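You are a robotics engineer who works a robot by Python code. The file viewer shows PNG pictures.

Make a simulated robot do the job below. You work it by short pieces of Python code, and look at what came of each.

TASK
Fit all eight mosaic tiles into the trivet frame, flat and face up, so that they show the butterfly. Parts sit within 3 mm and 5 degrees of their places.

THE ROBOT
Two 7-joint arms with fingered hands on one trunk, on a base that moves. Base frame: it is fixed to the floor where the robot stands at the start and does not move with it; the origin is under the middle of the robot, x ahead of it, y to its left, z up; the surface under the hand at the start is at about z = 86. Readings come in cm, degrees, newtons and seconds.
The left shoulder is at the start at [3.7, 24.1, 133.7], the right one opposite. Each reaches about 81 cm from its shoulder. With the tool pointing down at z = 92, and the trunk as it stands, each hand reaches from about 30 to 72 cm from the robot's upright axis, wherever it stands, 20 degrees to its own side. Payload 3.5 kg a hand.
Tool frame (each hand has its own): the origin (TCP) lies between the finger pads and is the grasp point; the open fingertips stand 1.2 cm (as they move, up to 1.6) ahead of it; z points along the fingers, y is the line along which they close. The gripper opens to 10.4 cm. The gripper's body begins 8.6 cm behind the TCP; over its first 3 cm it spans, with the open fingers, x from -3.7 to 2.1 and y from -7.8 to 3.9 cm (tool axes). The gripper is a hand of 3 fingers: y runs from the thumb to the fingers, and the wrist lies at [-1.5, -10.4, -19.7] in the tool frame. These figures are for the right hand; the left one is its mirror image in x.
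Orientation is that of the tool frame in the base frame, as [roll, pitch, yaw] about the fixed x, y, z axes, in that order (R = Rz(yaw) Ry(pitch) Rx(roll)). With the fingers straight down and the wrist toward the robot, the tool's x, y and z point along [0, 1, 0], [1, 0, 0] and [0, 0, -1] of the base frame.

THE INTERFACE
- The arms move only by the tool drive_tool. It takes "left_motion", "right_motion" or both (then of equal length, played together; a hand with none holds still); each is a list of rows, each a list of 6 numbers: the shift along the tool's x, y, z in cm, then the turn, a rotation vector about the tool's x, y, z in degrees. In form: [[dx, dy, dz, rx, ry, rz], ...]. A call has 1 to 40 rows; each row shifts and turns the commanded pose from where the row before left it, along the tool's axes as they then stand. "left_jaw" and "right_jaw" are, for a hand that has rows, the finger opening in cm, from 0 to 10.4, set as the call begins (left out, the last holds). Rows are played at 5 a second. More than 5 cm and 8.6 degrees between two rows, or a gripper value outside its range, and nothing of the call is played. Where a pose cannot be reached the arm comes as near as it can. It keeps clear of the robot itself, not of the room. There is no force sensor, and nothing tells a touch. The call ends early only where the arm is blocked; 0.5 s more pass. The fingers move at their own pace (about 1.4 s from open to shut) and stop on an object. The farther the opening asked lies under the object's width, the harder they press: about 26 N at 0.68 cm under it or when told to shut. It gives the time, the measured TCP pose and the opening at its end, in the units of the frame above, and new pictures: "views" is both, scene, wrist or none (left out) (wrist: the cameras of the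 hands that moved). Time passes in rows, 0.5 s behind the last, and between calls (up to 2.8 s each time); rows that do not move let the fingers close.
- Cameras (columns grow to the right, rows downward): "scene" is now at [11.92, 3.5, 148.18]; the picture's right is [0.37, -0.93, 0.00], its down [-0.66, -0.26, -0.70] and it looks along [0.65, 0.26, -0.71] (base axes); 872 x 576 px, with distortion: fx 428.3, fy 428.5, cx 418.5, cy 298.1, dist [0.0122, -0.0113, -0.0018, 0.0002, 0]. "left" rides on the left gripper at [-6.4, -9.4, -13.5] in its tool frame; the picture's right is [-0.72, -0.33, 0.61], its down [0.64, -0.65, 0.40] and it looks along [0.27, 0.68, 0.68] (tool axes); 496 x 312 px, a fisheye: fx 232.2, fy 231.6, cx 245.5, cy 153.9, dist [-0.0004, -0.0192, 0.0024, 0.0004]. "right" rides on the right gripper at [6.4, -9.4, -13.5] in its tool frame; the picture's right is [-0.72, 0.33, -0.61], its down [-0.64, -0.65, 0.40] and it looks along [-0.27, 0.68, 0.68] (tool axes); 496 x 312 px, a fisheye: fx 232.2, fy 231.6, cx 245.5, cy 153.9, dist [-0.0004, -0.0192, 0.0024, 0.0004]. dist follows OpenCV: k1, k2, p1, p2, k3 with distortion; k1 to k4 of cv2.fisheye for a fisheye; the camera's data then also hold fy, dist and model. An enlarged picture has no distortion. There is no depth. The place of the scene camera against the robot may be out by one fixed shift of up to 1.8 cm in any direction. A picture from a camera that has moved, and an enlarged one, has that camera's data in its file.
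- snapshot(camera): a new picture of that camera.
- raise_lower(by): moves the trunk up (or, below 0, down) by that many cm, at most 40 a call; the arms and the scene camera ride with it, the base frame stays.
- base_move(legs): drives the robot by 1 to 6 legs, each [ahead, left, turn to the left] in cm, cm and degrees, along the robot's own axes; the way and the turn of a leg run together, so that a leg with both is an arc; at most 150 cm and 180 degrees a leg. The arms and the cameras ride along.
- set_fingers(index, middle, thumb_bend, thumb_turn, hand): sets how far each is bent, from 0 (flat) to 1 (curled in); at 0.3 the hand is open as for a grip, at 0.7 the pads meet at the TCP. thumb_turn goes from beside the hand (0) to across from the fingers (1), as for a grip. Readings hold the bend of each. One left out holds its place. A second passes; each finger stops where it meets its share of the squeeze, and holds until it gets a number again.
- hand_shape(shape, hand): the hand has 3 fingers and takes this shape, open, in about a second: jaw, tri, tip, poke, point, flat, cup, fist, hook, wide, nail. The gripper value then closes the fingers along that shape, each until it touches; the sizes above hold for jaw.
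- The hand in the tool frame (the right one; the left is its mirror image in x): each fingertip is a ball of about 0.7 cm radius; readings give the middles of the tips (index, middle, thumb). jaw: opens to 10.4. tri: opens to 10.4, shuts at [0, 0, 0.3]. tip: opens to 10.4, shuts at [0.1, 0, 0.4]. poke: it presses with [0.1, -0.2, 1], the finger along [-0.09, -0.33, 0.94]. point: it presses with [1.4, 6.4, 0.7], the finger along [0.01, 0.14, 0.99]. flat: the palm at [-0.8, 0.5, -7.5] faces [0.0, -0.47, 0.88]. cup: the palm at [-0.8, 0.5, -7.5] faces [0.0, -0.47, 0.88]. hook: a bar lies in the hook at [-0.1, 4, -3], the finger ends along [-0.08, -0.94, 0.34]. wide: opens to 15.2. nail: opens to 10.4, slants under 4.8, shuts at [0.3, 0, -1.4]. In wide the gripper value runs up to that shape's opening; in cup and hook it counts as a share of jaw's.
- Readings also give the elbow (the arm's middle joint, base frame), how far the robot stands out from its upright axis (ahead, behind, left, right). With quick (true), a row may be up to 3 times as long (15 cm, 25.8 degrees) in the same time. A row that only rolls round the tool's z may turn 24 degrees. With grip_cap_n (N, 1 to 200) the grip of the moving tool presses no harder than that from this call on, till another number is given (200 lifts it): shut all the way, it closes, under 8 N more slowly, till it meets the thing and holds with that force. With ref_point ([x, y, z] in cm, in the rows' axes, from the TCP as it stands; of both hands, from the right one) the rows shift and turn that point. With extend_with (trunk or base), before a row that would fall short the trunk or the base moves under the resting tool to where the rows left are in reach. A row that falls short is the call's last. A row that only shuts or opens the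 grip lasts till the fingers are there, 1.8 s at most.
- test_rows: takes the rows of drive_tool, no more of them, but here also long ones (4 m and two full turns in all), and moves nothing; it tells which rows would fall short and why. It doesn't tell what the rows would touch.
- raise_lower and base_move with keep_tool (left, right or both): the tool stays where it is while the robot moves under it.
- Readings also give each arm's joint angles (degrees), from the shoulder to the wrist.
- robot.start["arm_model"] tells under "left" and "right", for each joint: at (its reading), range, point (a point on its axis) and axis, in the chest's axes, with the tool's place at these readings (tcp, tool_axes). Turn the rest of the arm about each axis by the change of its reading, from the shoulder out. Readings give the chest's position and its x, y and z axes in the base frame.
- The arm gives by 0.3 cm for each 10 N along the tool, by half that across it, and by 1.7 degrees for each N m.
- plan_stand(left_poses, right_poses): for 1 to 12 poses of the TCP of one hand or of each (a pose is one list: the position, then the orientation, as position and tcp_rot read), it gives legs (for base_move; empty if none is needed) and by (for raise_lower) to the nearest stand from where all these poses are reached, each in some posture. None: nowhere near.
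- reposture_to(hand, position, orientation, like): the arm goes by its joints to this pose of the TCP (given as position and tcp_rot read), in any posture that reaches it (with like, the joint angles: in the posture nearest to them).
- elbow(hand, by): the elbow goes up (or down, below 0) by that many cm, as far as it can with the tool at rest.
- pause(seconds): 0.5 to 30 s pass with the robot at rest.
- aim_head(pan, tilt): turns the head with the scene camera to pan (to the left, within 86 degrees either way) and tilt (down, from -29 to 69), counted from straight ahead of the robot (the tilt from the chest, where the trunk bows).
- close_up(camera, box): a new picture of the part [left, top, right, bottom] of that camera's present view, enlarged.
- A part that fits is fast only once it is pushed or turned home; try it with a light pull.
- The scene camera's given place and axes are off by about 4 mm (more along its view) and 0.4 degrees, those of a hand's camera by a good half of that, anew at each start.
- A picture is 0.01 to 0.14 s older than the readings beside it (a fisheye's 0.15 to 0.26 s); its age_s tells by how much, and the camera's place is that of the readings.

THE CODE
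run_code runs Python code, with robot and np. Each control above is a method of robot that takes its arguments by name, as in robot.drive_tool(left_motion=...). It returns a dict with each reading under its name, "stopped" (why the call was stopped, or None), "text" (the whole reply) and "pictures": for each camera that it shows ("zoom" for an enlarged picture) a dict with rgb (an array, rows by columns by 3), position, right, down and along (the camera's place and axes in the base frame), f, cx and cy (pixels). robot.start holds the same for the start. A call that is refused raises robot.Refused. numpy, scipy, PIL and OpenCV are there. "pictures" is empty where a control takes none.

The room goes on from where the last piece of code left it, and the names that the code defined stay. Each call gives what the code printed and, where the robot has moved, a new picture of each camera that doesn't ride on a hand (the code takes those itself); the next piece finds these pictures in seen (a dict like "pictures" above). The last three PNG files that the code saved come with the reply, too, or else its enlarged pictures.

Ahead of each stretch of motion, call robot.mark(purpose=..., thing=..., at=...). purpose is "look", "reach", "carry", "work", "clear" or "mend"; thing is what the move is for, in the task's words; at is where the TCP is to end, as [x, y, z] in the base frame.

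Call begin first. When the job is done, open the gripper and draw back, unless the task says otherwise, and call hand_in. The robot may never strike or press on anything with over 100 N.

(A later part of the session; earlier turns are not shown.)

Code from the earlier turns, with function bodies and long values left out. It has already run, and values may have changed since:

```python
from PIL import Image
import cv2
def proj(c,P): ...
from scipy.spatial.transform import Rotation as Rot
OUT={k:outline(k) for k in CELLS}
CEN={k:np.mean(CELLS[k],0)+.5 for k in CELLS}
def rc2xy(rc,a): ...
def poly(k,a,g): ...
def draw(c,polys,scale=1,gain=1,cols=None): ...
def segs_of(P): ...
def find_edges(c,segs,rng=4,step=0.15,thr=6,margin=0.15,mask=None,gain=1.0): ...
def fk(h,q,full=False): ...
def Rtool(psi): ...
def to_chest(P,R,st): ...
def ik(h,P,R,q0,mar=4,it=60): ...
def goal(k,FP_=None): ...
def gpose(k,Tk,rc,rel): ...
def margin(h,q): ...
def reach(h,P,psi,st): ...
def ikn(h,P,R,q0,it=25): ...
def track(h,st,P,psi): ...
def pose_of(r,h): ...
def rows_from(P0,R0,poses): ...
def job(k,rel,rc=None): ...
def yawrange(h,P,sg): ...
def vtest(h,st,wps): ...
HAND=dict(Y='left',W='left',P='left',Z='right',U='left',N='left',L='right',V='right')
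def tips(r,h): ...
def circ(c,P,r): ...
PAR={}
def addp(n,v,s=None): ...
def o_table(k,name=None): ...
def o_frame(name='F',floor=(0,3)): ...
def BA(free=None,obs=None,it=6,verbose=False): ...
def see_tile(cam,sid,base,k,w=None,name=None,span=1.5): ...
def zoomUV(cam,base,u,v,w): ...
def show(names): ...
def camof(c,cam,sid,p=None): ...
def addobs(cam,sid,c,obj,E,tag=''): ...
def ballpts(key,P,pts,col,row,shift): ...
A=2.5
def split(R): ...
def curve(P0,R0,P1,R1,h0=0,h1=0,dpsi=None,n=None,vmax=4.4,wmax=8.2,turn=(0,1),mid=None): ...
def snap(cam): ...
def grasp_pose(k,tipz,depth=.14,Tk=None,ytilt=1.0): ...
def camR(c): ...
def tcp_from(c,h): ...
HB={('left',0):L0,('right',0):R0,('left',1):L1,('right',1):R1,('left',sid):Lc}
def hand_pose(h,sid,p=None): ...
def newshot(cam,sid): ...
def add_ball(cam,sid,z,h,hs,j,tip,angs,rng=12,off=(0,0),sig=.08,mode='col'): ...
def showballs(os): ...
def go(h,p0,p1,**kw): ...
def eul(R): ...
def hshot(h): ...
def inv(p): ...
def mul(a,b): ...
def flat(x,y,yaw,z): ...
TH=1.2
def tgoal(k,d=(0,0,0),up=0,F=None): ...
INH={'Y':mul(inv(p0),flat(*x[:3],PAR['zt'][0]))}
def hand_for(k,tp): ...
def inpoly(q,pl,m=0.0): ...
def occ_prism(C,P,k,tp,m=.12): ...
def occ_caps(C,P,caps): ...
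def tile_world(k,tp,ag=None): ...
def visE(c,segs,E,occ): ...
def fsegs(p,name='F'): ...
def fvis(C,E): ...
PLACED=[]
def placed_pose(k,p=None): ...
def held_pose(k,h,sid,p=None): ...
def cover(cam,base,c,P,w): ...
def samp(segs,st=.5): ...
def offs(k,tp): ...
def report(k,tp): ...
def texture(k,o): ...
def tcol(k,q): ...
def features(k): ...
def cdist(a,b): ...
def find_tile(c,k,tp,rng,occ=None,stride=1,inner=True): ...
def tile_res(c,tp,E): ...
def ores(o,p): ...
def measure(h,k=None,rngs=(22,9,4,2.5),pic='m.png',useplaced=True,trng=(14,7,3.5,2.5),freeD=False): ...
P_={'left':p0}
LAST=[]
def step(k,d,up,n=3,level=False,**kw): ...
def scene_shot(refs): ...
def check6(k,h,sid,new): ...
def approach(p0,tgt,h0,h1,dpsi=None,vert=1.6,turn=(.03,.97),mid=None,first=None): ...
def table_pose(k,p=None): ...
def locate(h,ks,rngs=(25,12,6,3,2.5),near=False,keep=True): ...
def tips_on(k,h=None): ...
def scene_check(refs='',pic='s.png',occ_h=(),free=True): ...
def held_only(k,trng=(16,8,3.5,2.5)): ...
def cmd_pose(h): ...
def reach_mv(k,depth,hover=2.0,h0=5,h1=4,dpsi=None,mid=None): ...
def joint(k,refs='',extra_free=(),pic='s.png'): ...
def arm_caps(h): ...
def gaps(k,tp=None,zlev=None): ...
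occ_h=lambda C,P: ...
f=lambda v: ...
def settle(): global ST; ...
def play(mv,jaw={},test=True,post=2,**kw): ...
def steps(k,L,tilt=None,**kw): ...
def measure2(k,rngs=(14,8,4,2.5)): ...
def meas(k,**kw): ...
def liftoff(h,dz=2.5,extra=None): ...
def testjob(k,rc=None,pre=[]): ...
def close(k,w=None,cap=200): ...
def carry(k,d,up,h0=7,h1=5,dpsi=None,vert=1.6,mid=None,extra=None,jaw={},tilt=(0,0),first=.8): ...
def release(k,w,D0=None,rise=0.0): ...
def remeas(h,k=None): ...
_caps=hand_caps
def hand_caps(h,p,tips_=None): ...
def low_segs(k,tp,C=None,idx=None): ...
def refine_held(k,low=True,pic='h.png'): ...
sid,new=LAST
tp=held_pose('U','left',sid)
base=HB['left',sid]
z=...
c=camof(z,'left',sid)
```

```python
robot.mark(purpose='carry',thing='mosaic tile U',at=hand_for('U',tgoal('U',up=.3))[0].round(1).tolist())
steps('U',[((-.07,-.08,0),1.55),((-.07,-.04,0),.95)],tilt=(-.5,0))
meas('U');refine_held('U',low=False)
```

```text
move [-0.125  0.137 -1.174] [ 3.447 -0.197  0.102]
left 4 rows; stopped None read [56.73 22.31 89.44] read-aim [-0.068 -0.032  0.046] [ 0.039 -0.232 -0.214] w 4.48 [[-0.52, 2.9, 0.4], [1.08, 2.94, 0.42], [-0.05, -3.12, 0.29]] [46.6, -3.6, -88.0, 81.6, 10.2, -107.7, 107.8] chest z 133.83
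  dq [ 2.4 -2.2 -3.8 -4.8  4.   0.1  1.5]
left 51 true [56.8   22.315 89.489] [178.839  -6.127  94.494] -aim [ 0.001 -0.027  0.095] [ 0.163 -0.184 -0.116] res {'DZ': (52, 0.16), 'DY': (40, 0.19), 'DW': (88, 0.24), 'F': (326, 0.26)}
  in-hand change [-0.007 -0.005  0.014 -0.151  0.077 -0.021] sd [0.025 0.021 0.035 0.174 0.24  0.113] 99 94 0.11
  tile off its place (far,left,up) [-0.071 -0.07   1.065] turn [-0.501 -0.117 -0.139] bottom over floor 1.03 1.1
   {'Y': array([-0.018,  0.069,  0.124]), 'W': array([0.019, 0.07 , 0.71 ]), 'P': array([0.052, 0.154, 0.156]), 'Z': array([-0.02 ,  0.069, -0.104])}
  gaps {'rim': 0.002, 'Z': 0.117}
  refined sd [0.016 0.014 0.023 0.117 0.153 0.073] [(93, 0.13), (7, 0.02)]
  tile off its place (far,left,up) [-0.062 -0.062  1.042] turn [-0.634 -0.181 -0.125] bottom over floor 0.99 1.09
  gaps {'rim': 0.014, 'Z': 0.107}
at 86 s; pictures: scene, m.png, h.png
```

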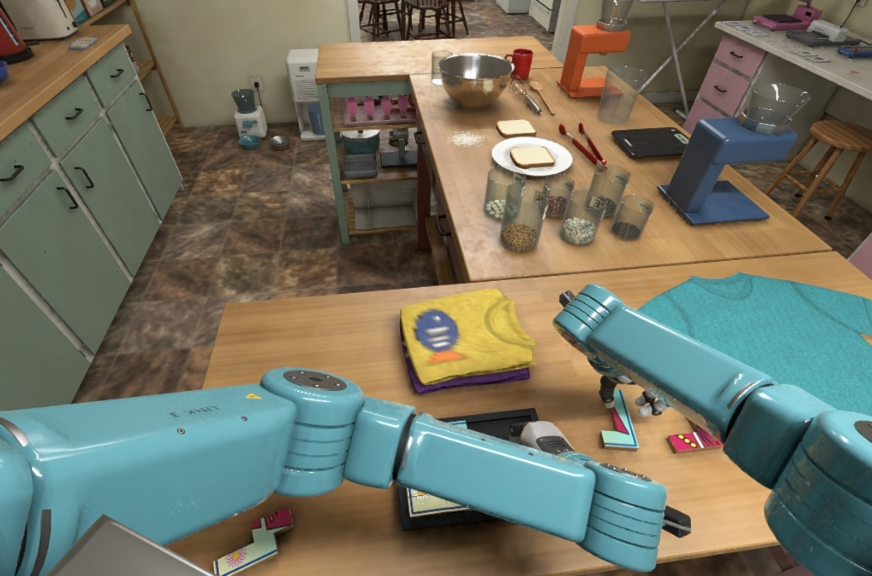

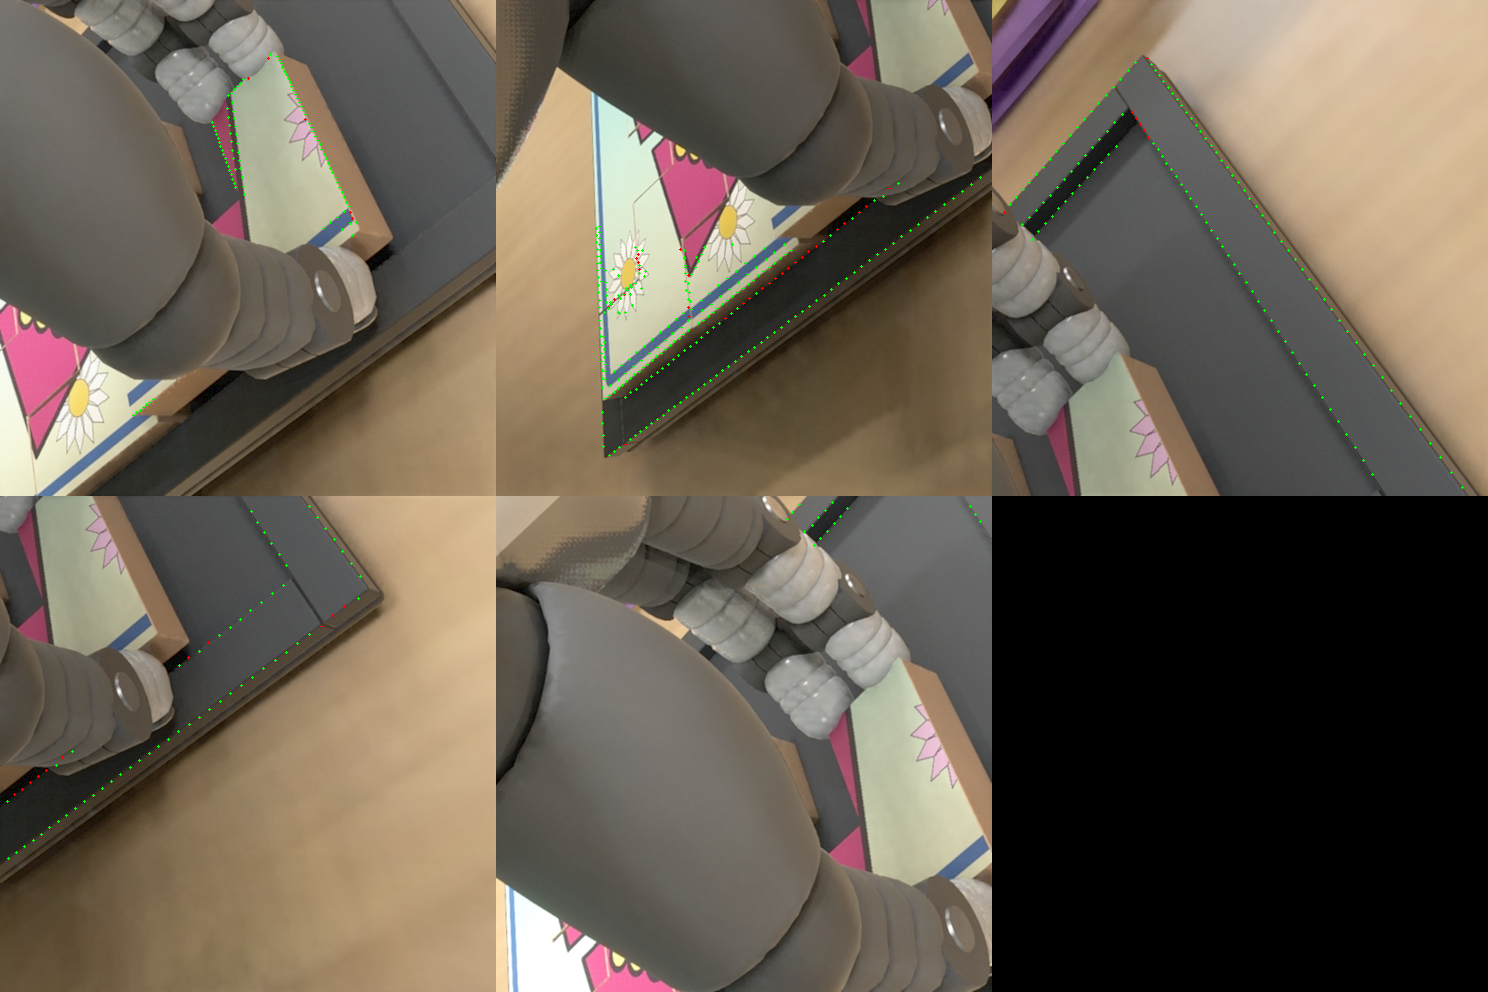

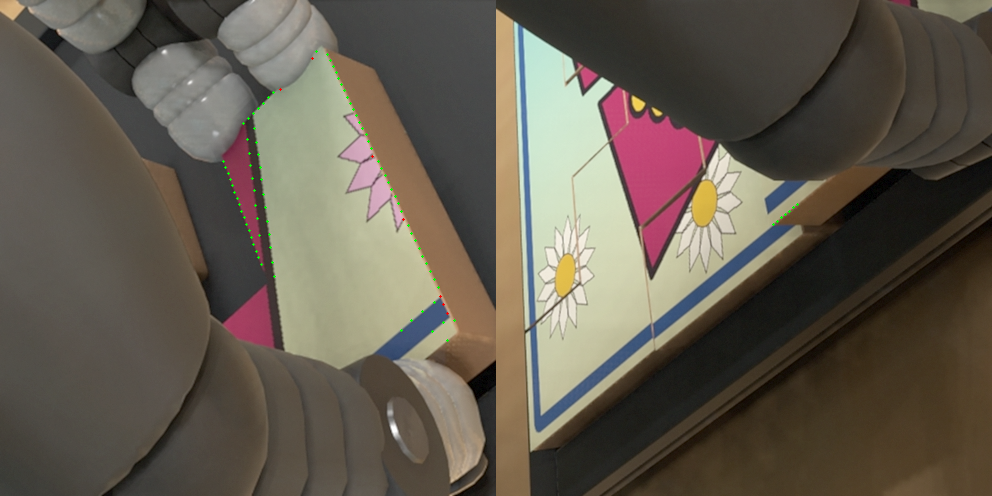

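```python
steps('U',[((-.015,.05,0),.75),((-.015,.06,0),.33)],tilt=(-.3,0))
meas('U');refine_held('U',low=False)
```

```text
move [ 0.045  0.125 -0.728] [0.321 0.204 0.124]
left 4 rows; stopped None read [56.76 22.36 88.91] read-aim [-0.085 -0.08   0.15 ] [-0.169  0.068  0.21 ] w 4.47 [[-0.55, 3.02, 0.41], [1.1, 3.04, 0.41], [-0.05, -3.12, 0.29]] [46.1, -3.8, -88.0, 80.4, 10.2, -106.9, 107.7] chest z 133.83
  dq [-0.5 -0.2  0.  -1.2  0.   0.8 -0.1]
left 52 true [56.774 22.348 88.933] [179.282  -6.276  94.701] -aim [-0.07  -0.092  0.172] [-0.208  0.246  0.132] res {'DZ': (49, 0.16), 'DY': (43, 0.12), 'DW': (87, 0.23), 'F': (287, 0.19)}
  in-hand change [-0.01   0.008 -0.025  1.261 -0.023  0.752] sd [0.023 0.02  0.033 0.16  0.226 0.106] 111 103 0.11
  tile off its place (far,left,up) [-0.108 -0.021  0.471] turn [0.773 0.242 0.881] bottom over floor 0.41 0.53
   {'Y': array([-0.012,  0.071,  0.062]), 'W': array([0.023, 0.068, 0.72 ]), 'P': array([0.052, 0.154, 0.156]), 'Z': array([-0.015,  0.079, -0.091])}
  gaps {'rim': -0.09, 'Z': 0.121}
  refined sd [0.015 0.013 0.021 0.109 0.142 0.07 ] [(96, 0.14), (10, 0.06)]
  tile off its place (far,left,up) [-0.094 -0.014  0.44 ] turn [0.504 0.062 0.789] bottom over floor 0.4 0.47
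  gaps {'rim': -0.067, 'Z': 0.124}
at 87 s; pictures: scene, m.png, h.png
```

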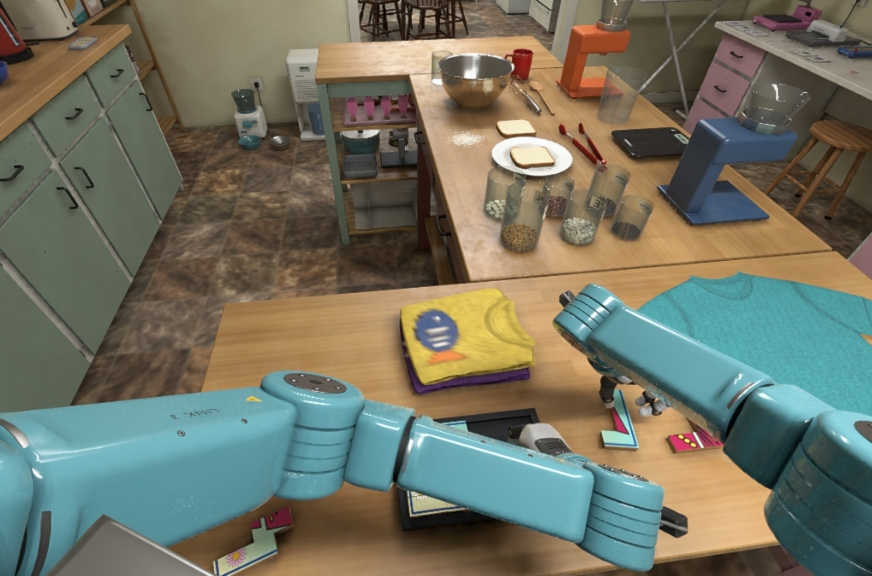

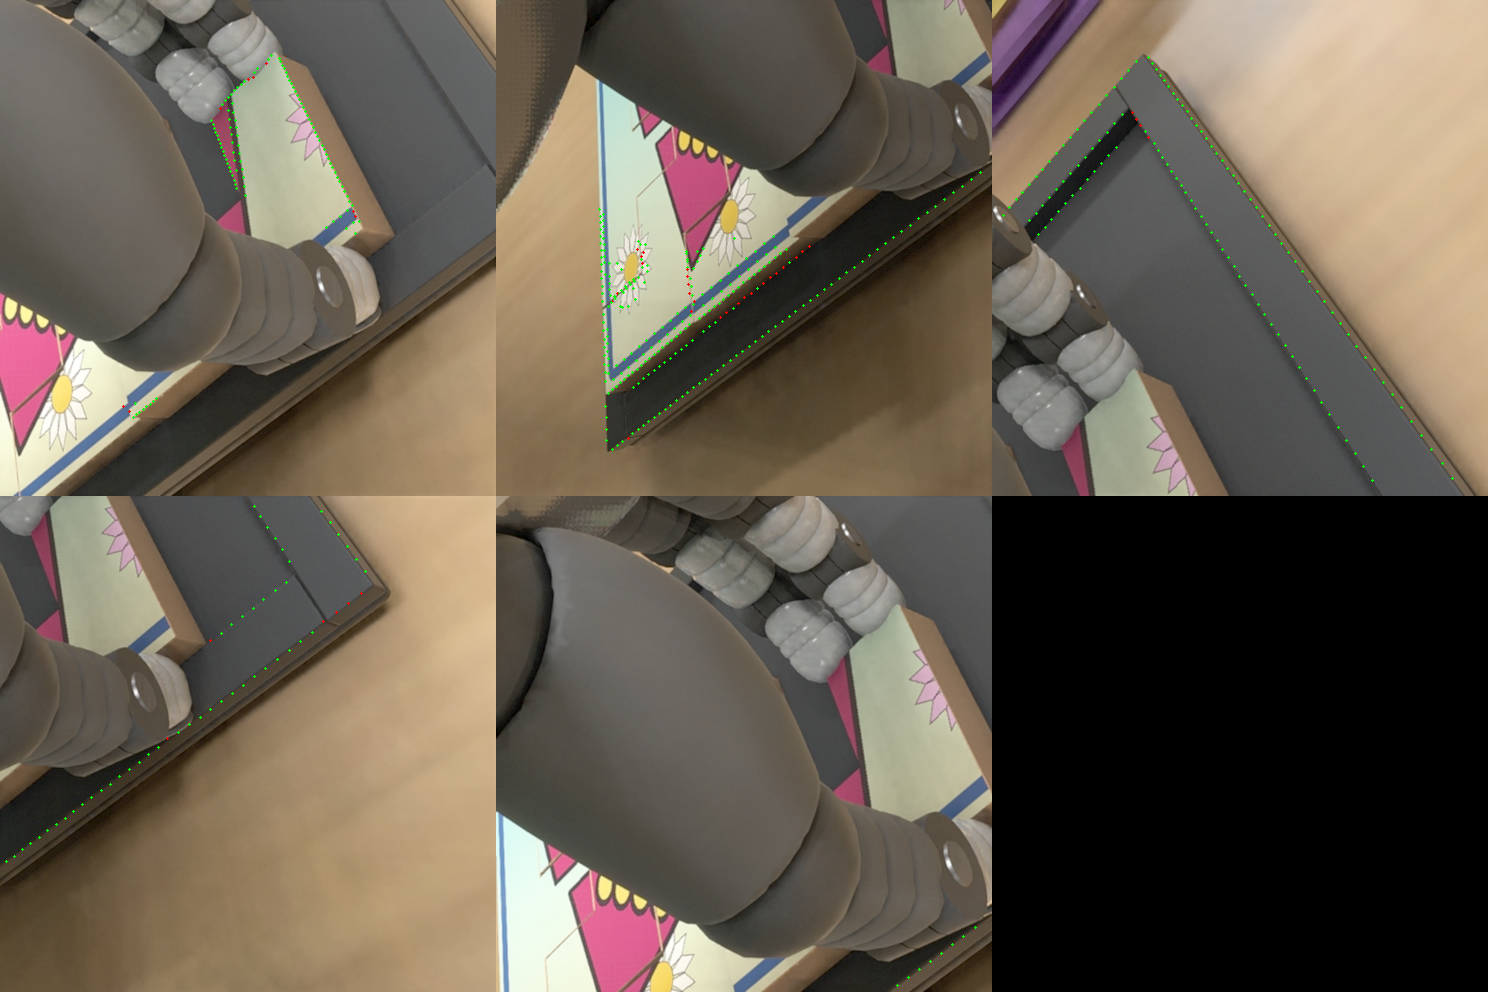

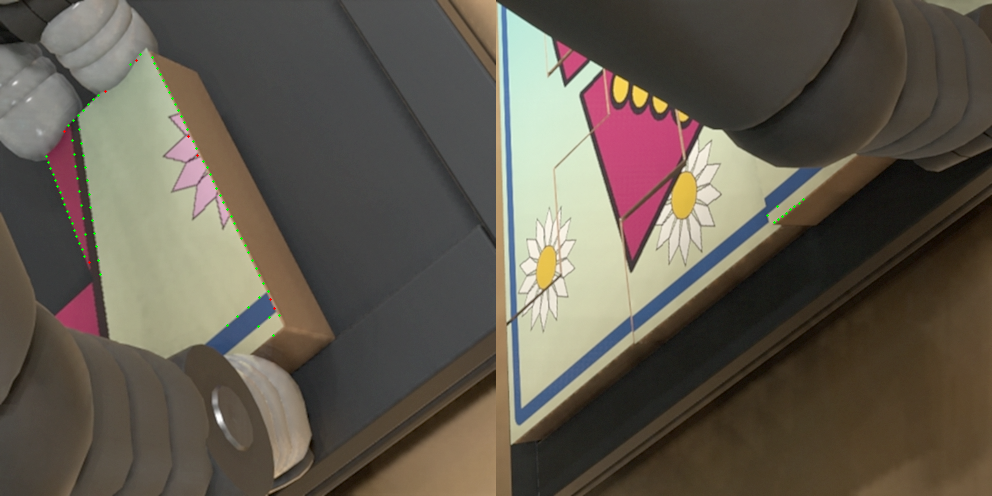

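```python
steps('U',[((-.0,.08,.2),.44)],tilt=(0,0))
meas('U');refine_held('U',low=False)
```

```text
move [0.06  0.096 0.024] [-0.498 -0.097 -0.589]
left 3 rows; stopped None read [56.77 22.41 88.92] read-aim [-0.065 -0.034 -0.037] [ 0.315  0.199 -0.   ] w 4.51 [[-0.55, 2.85, 0.48], [1.09, 2.88, 0.32], [-0.17, -3.1, 0.28]] [46.1, -3.3, -88.0, 81.1, 10.2, -106.7, 107.5] chest z 133.83
  dq [ 0.   0.5  0.   0.7  0.   0.2 -0.2]
left 53 true [56.784 22.466 88.915] [179.463  -6.197  94.214] -aim [-0.051  0.022 -0.042] [0.408 0.268 0.121] res {'DZ': (51, 0.14), 'DY': (46, 0.18), 'DW': (88, 0.22), 'F': (287, 0.18)}
  in-hand change [-0.057 -0.044  0.045 -0.072 -0.262  0.224] sd [0.022 0.019 0.031 0.167 0.236 0.119] 102 97 0.1
  tile off its place (far,left,up) [-0.113  0.062  0.464] turn [ 0.354 -0.024  0.544] bottom over floor 0.44 0.49
   {'Y': array([-0.017,  0.058,  0.025]), 'W': array([0.023, 0.063, 0.724]), 'P': array([0.052, 0.154, 0.156]), 'Z': array([-0.014,  0.076, -0.079])}
  gaps {'rim': -0.068, 'Z': 0.06}
  refined sd [0.015 0.013 0.022 0.115 0.161 0.079] [(90, 0.15), (12, 0.07)]
  tile off its place (far,left,up) [-0.098  0.074  0.444] turn [ 0.354 -0.104  0.5  ] bottom over floor 0.42 0.47
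  gaps {'rim': -0.048, 'Z': 0.049}
at 88 s; pictures: scene, m.png, h.png
```

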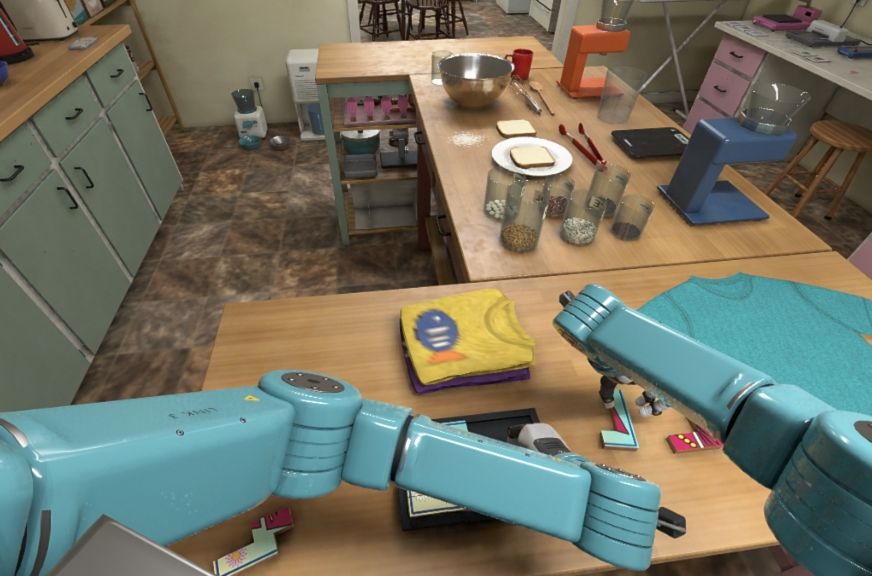

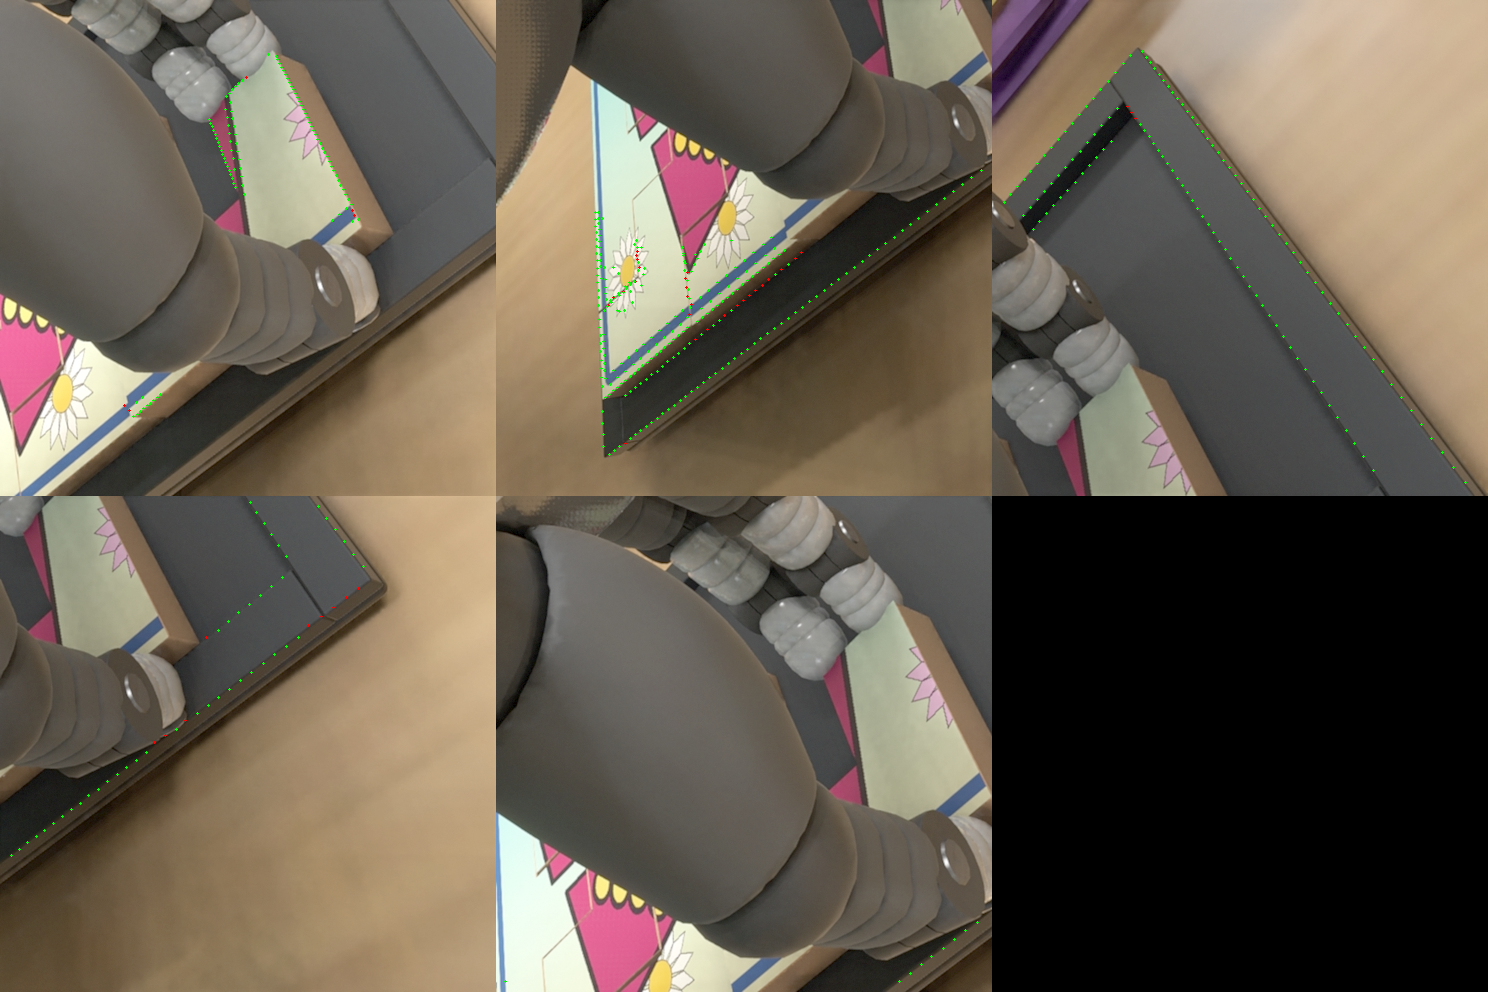

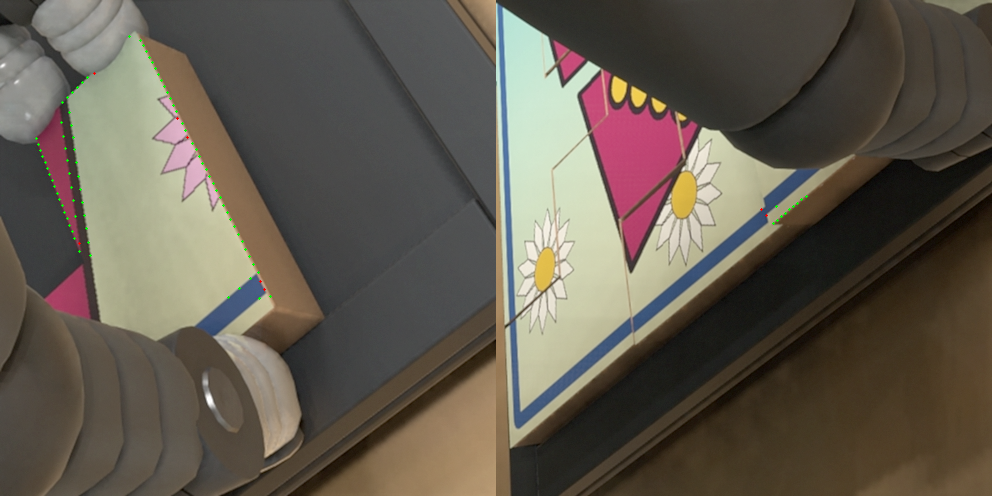

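```python
print(PAR['F'],[k for k in PAR if not k.startswith(('S','H'))]); print({k:PAR[k] for k in PAR if k in('dim','rim','fd','Fd','zt')})
h='left';sid,new=LAST;base=HB[h,sid];c0=camof(base,h,sid);tp=held_pose('U',h,sid)
def cellpt(k,tp,r,c,z=0): return tp[0]+tp[1]@np.r_[rc2xy((r,c),A)-rc2xy(CEN[k],A),z]
ims=[]
for P in (cellpt('U',tp,5,7,-1.2),cellpt('U',tp,5,4,-.8)):
    uv=proj(c0,P[None])[0];z=zoomUV(h,base,uv[0],uv[1],50);im=np.clip(255*(z['rgb']/255.)**.6,0,255).astype(np.uint8);ims.append(cv2.resize(im,None,fx=1.5,fy=1.5,interpolation=cv2.INTER_CUBIC))
Image.fromarray(np.hstack(ims)).save('z.png')
```

```text
[59.955 28.993  3.925 87.602] ['Mscene', 'Mleft', 'Mright', 'zt', 'ag', 'F', 'Fd', 'TU', 'TY', 'TP', 'TW', 'TN', 'TZ', 'TL', 'TV', 'Wscene', 'rb', 'TY_old', 'bev', 'DY', 'DW', 'DP', 'DZ']
{'zt': array([87.148]), 'Fd': array([12.603, 20.092,  1.127,  0.57 ])}
at 88 s; pictures: z.png
```

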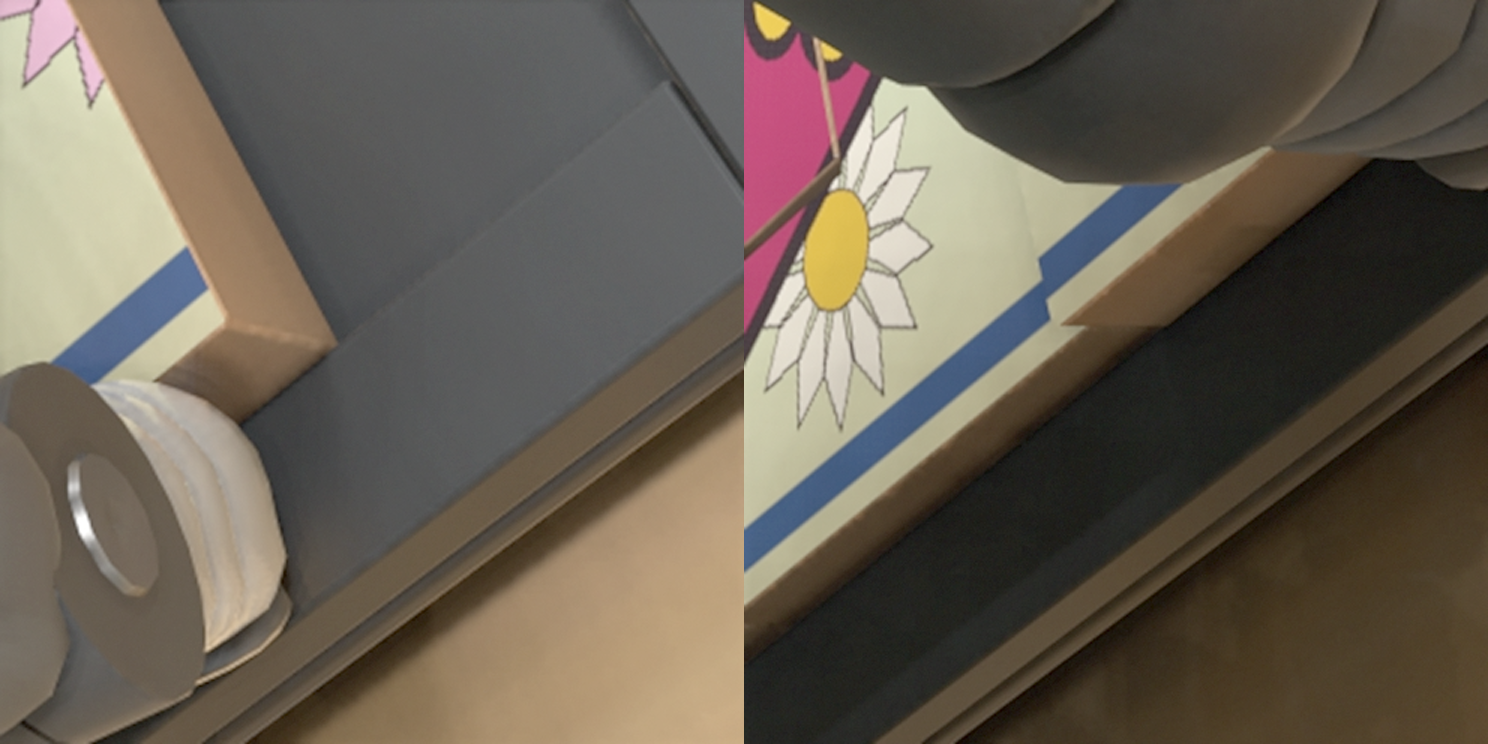

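```python
steps('U',[((-.04,.07,.2),.58),((-.03,.07,.2),.5),((-.03,.07,.2),.33)],tilt=(0,0))
meas('U');refine_held('U',low=False)
```

```text
move [ 0.055 -0.002 -0.099] [-0.361  0.079 -0.3  ]
left 5 rows; stopped None read [56.73 22.42 89.02] read-aim [-0.109 -0.044  0.204] [-0.431 -0.196 -0.12 ] w 4.45 [[-0.55, 2.85, 0.48], [0.97, 2.96, 0.39], [0.13, -3.11, 0.29]] [46.0, -2.9, -88.0, 81.5, 10.0, -106.0, 107.5] chest z 133.83
  dq [-0.1  0.4  0.   0.4 -0.2  0.7  0. ]
left 54 true [56.839 22.492 88.809] [179.392  -5.53   93.733] -aim [-0.     0.028 -0.007] [-0.301 -0.195 -0.188] res {'DZ': (55, 0.15), 'DY': (50, 0.13), 'DW': (91, 0.24), 'F': (239, 0.33)}
  in-hand change [ 0.023  0.034 -0.066 -2.235  1.536 -1.128] sd [0.024 0.02  0.034 0.169 0.218 0.11 ] 104 98 0.11
  tile off its place (far,left,up) [0.004 0.131 0.241] turn [-2.547  1.359 -1.124] bottom over floor 0.01 0.46
   {'Y': array([-0.023,  0.087,  0.068]), 'W': array([0.02 , 0.082, 0.709]), 'P': array([0.052, 0.154, 0.156]), 'Z': array([0.016, 0.094, 0.059])}
  gaps {'rim': -0.015, 'Z': 0.053}
  refined sd [0.016 0.013 0.022 0.112 0.136 0.07 ] [(94, 0.18), (8, 0.02)]
  tile off its place (far,left,up) [0.031 0.148 0.202] turn [-2.623  1.173 -1.134] bottom over floor -0.02 0.42
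  gaps {'rim': 0.015, 'Z': 0.021}
at 90 s; pictures: scene, m.png, h.png
```

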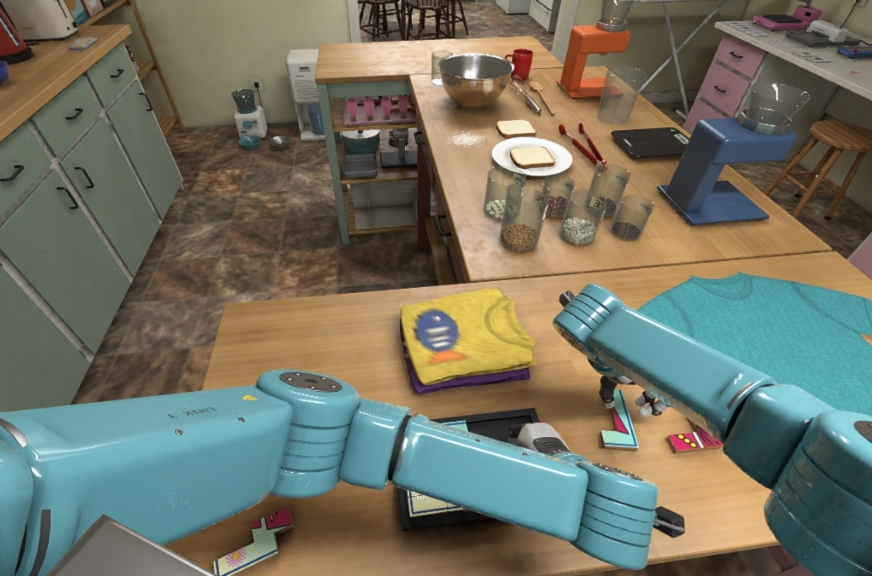

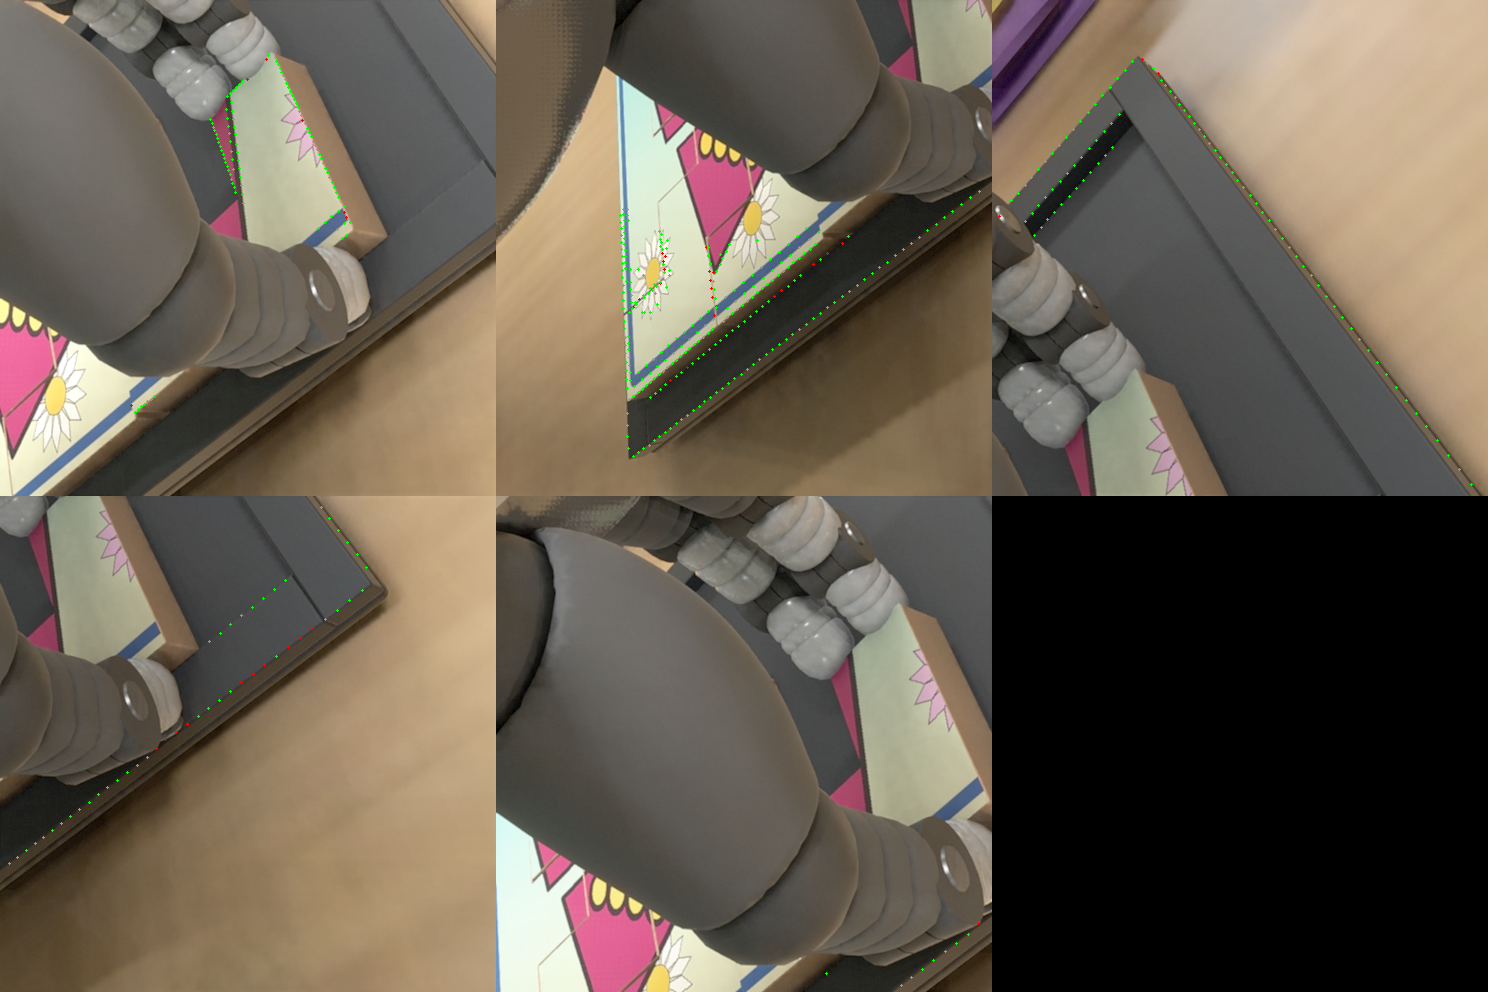

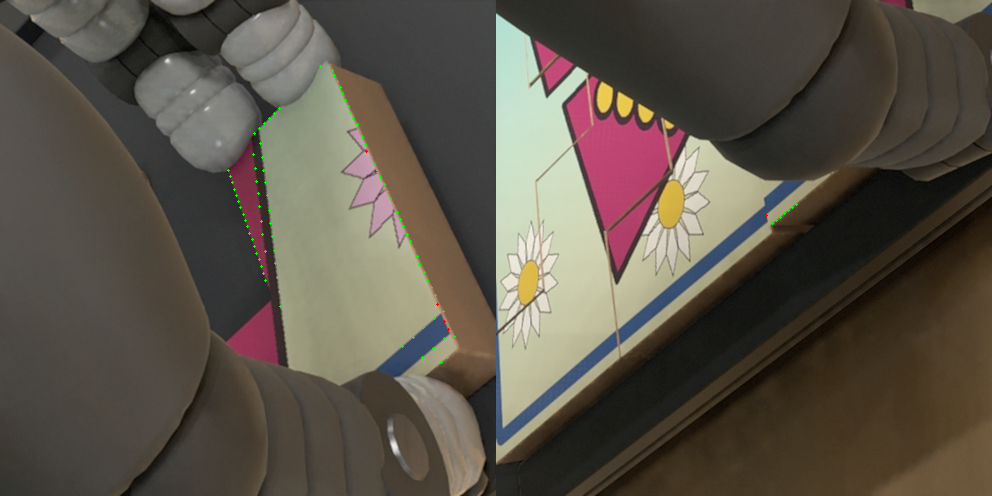

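```python
def peek(h,Ps,w=50,k=None,name='z.png',fresh=False):
    sid,new=LAST;base=HB[h,sid];c0=camof(base,h,sid);ims=[]
    for P in Ps:
        uv=proj(c0,np.array(P)[None])[0];z=zoomUV(h,base,uv[0],uv[1],w);im=np.clip(255*(z['rgb']/255.)**.6,0,255).astype(np.uint8);ims.append(cv2.resize(im,None,fx=1.5,fy=1.5,interpolation=cv2.INTER_CUBIC))
    Image.fromarray(np.hstack(ims)).save(name)
tp=held_pose('U','left',LAST[0])
peek('left',(cellpt('U',tp,5,7,-1.2),cellpt('U',tp,5,4,-.8)))
for r,c in((5,7),(5,4),(3,7),(3,4)):
    q=(cellpt('U',tp,r,c,-1.2)-flat(*PAR['F'])[0])@flat(*PAR['F'])[1];print(r,c,q)
```

```text
5 7 [-6.316 -7.356 -0.149]
5 4 [-6.171  0.134 -0.494]
3 7 [-1.318 -7.457 -0.249]
3 4 [-1.173  0.033 -0.594]
at 90 s; pictures: z.png
```

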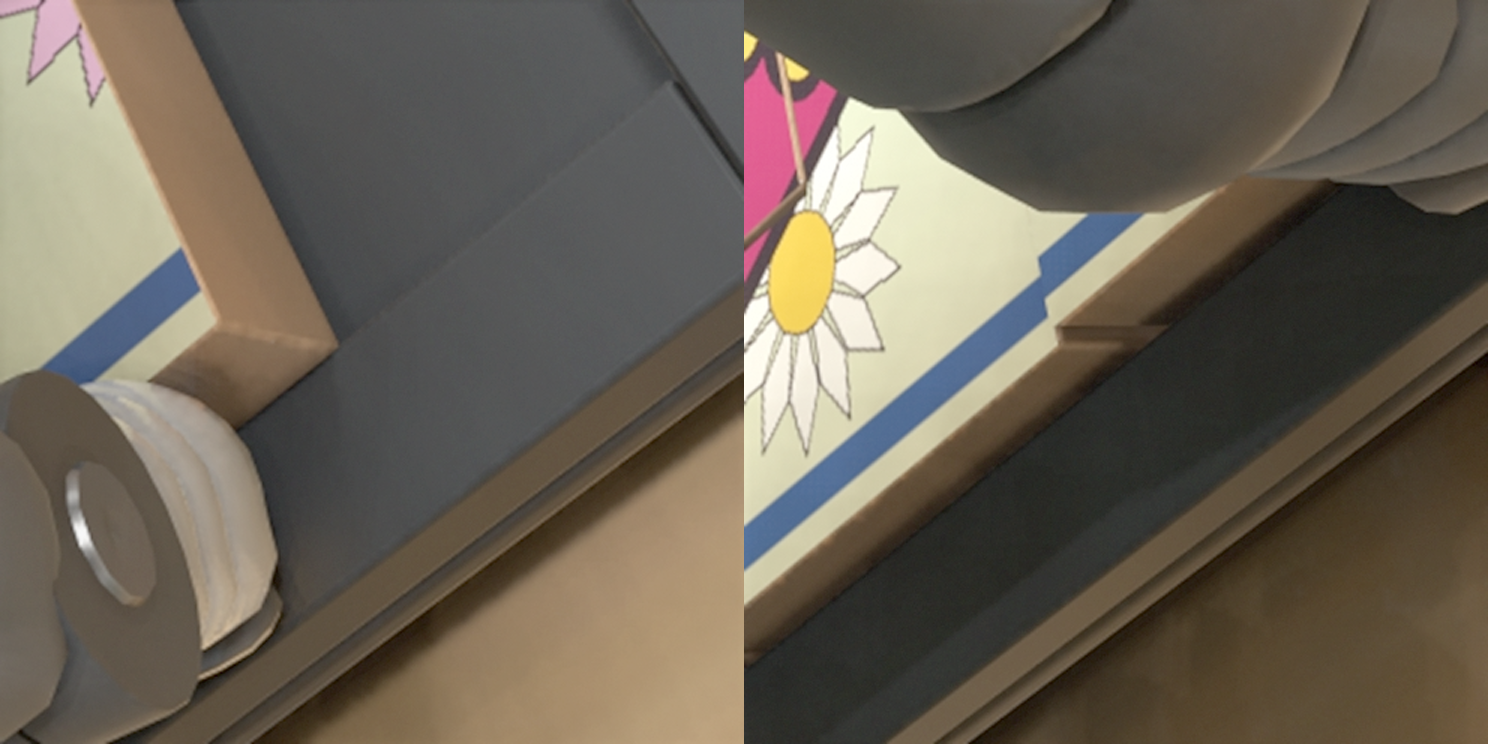

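```python
Ft=flat(*PAR['F'])
def nudge(h,L,**kw):
    """rows of (far,left,up,yaw) of the hand, counted from where it is"""
    Ft=flat(*PAR['F']);p=P_[h];ps=[(p[0]+Ft[1]@np.array(l[:3],float),Rot.from_rotvec([0,0,np.radians(l[3])]).as_matrix()@p[1]) for l in L]
    return play({h:(p,ps)},**kw)
nudge('left',[(.07,-.02,.08,.4),(.12,-.03,.0,.7)])
meas('U');refine_held('U',low=False)
tp=held_pose('U','left',LAST[0])
peek('left',(cellpt('U',tp,5,7,-1.2),cellpt('U',tp,5,4,-.8)))
for r,c in((5,7),(5,4),(3,7),(3,4)):
    q=(cellpt('U',tp,r,c,-1.2)-flat(*PAR['F'])[0])@flat(*PAR['F'])[1];print(r,c,q)
```

```text
left 4 rows; stopped None read [56.88 22.28 89.02] read-aim [-0.081 -0.19   0.211] [-0.13  -0.002 -0.132] w 4.37 [[-0.64, 2.91, 0.38], [1.09, 2.92, 0.45], [0.09, -3.14, 0.24]] [46.0, -3.0, -87.7, 81.3, 9.9, -106.0, 107.7] chest z 133.83
left 55 true [56.926 22.481 88.837] [179.375  -5.415  94.271] -aim [-0.035  0.011  0.028] [-0.113 -0.026 -0.164] res {'DZ': (60, 0.16), 'DY': (51, 0.18), 'DW': (92, 0.25), 'F': (243, 0.23)}
  in-hand change [-0.033  0.009  0.003  0.21  -0.083 -0.494] sd [0.023 0.021 0.032 0.163 0.215 0.113] 103 98 0.1
  tile off its place (far,left,up) [0.059 0.136 0.227] turn [-2.538  1.047 -1.093] bottom over floor 0.01 0.43
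   {'Y': array([-0.019,  0.098,  0.072]), 'W': array([0.019, 0.094, 0.713]), 'P': array([0.052, 0.154, 0.156]), 'Z': array([0.057, 0.11 , 0.346])}
  gaps {'rim': 0.048, 'Z': 0.04}
  refined sd [0.016 0.015 0.021 0.113 0.143 0.074] [(96, 0.17), (8, 0.04)]
  tile off its place (far,left,up) [0.068 0.147 0.195] turn [-2.496  0.95  -1.11 ] bottom over floor -0.01 0.39
  gaps {'rim': 0.057, 'Z': 0.028}
5 7 [-6.273 -7.356 -0.173]
5 4 [-6.131  0.135 -0.501]
3 7 [-1.275 -7.455 -0.254]
3 4 [-1.132  0.037 -0.582]
at 90 s; pictures: scene, m.png, h.png, z.png
```

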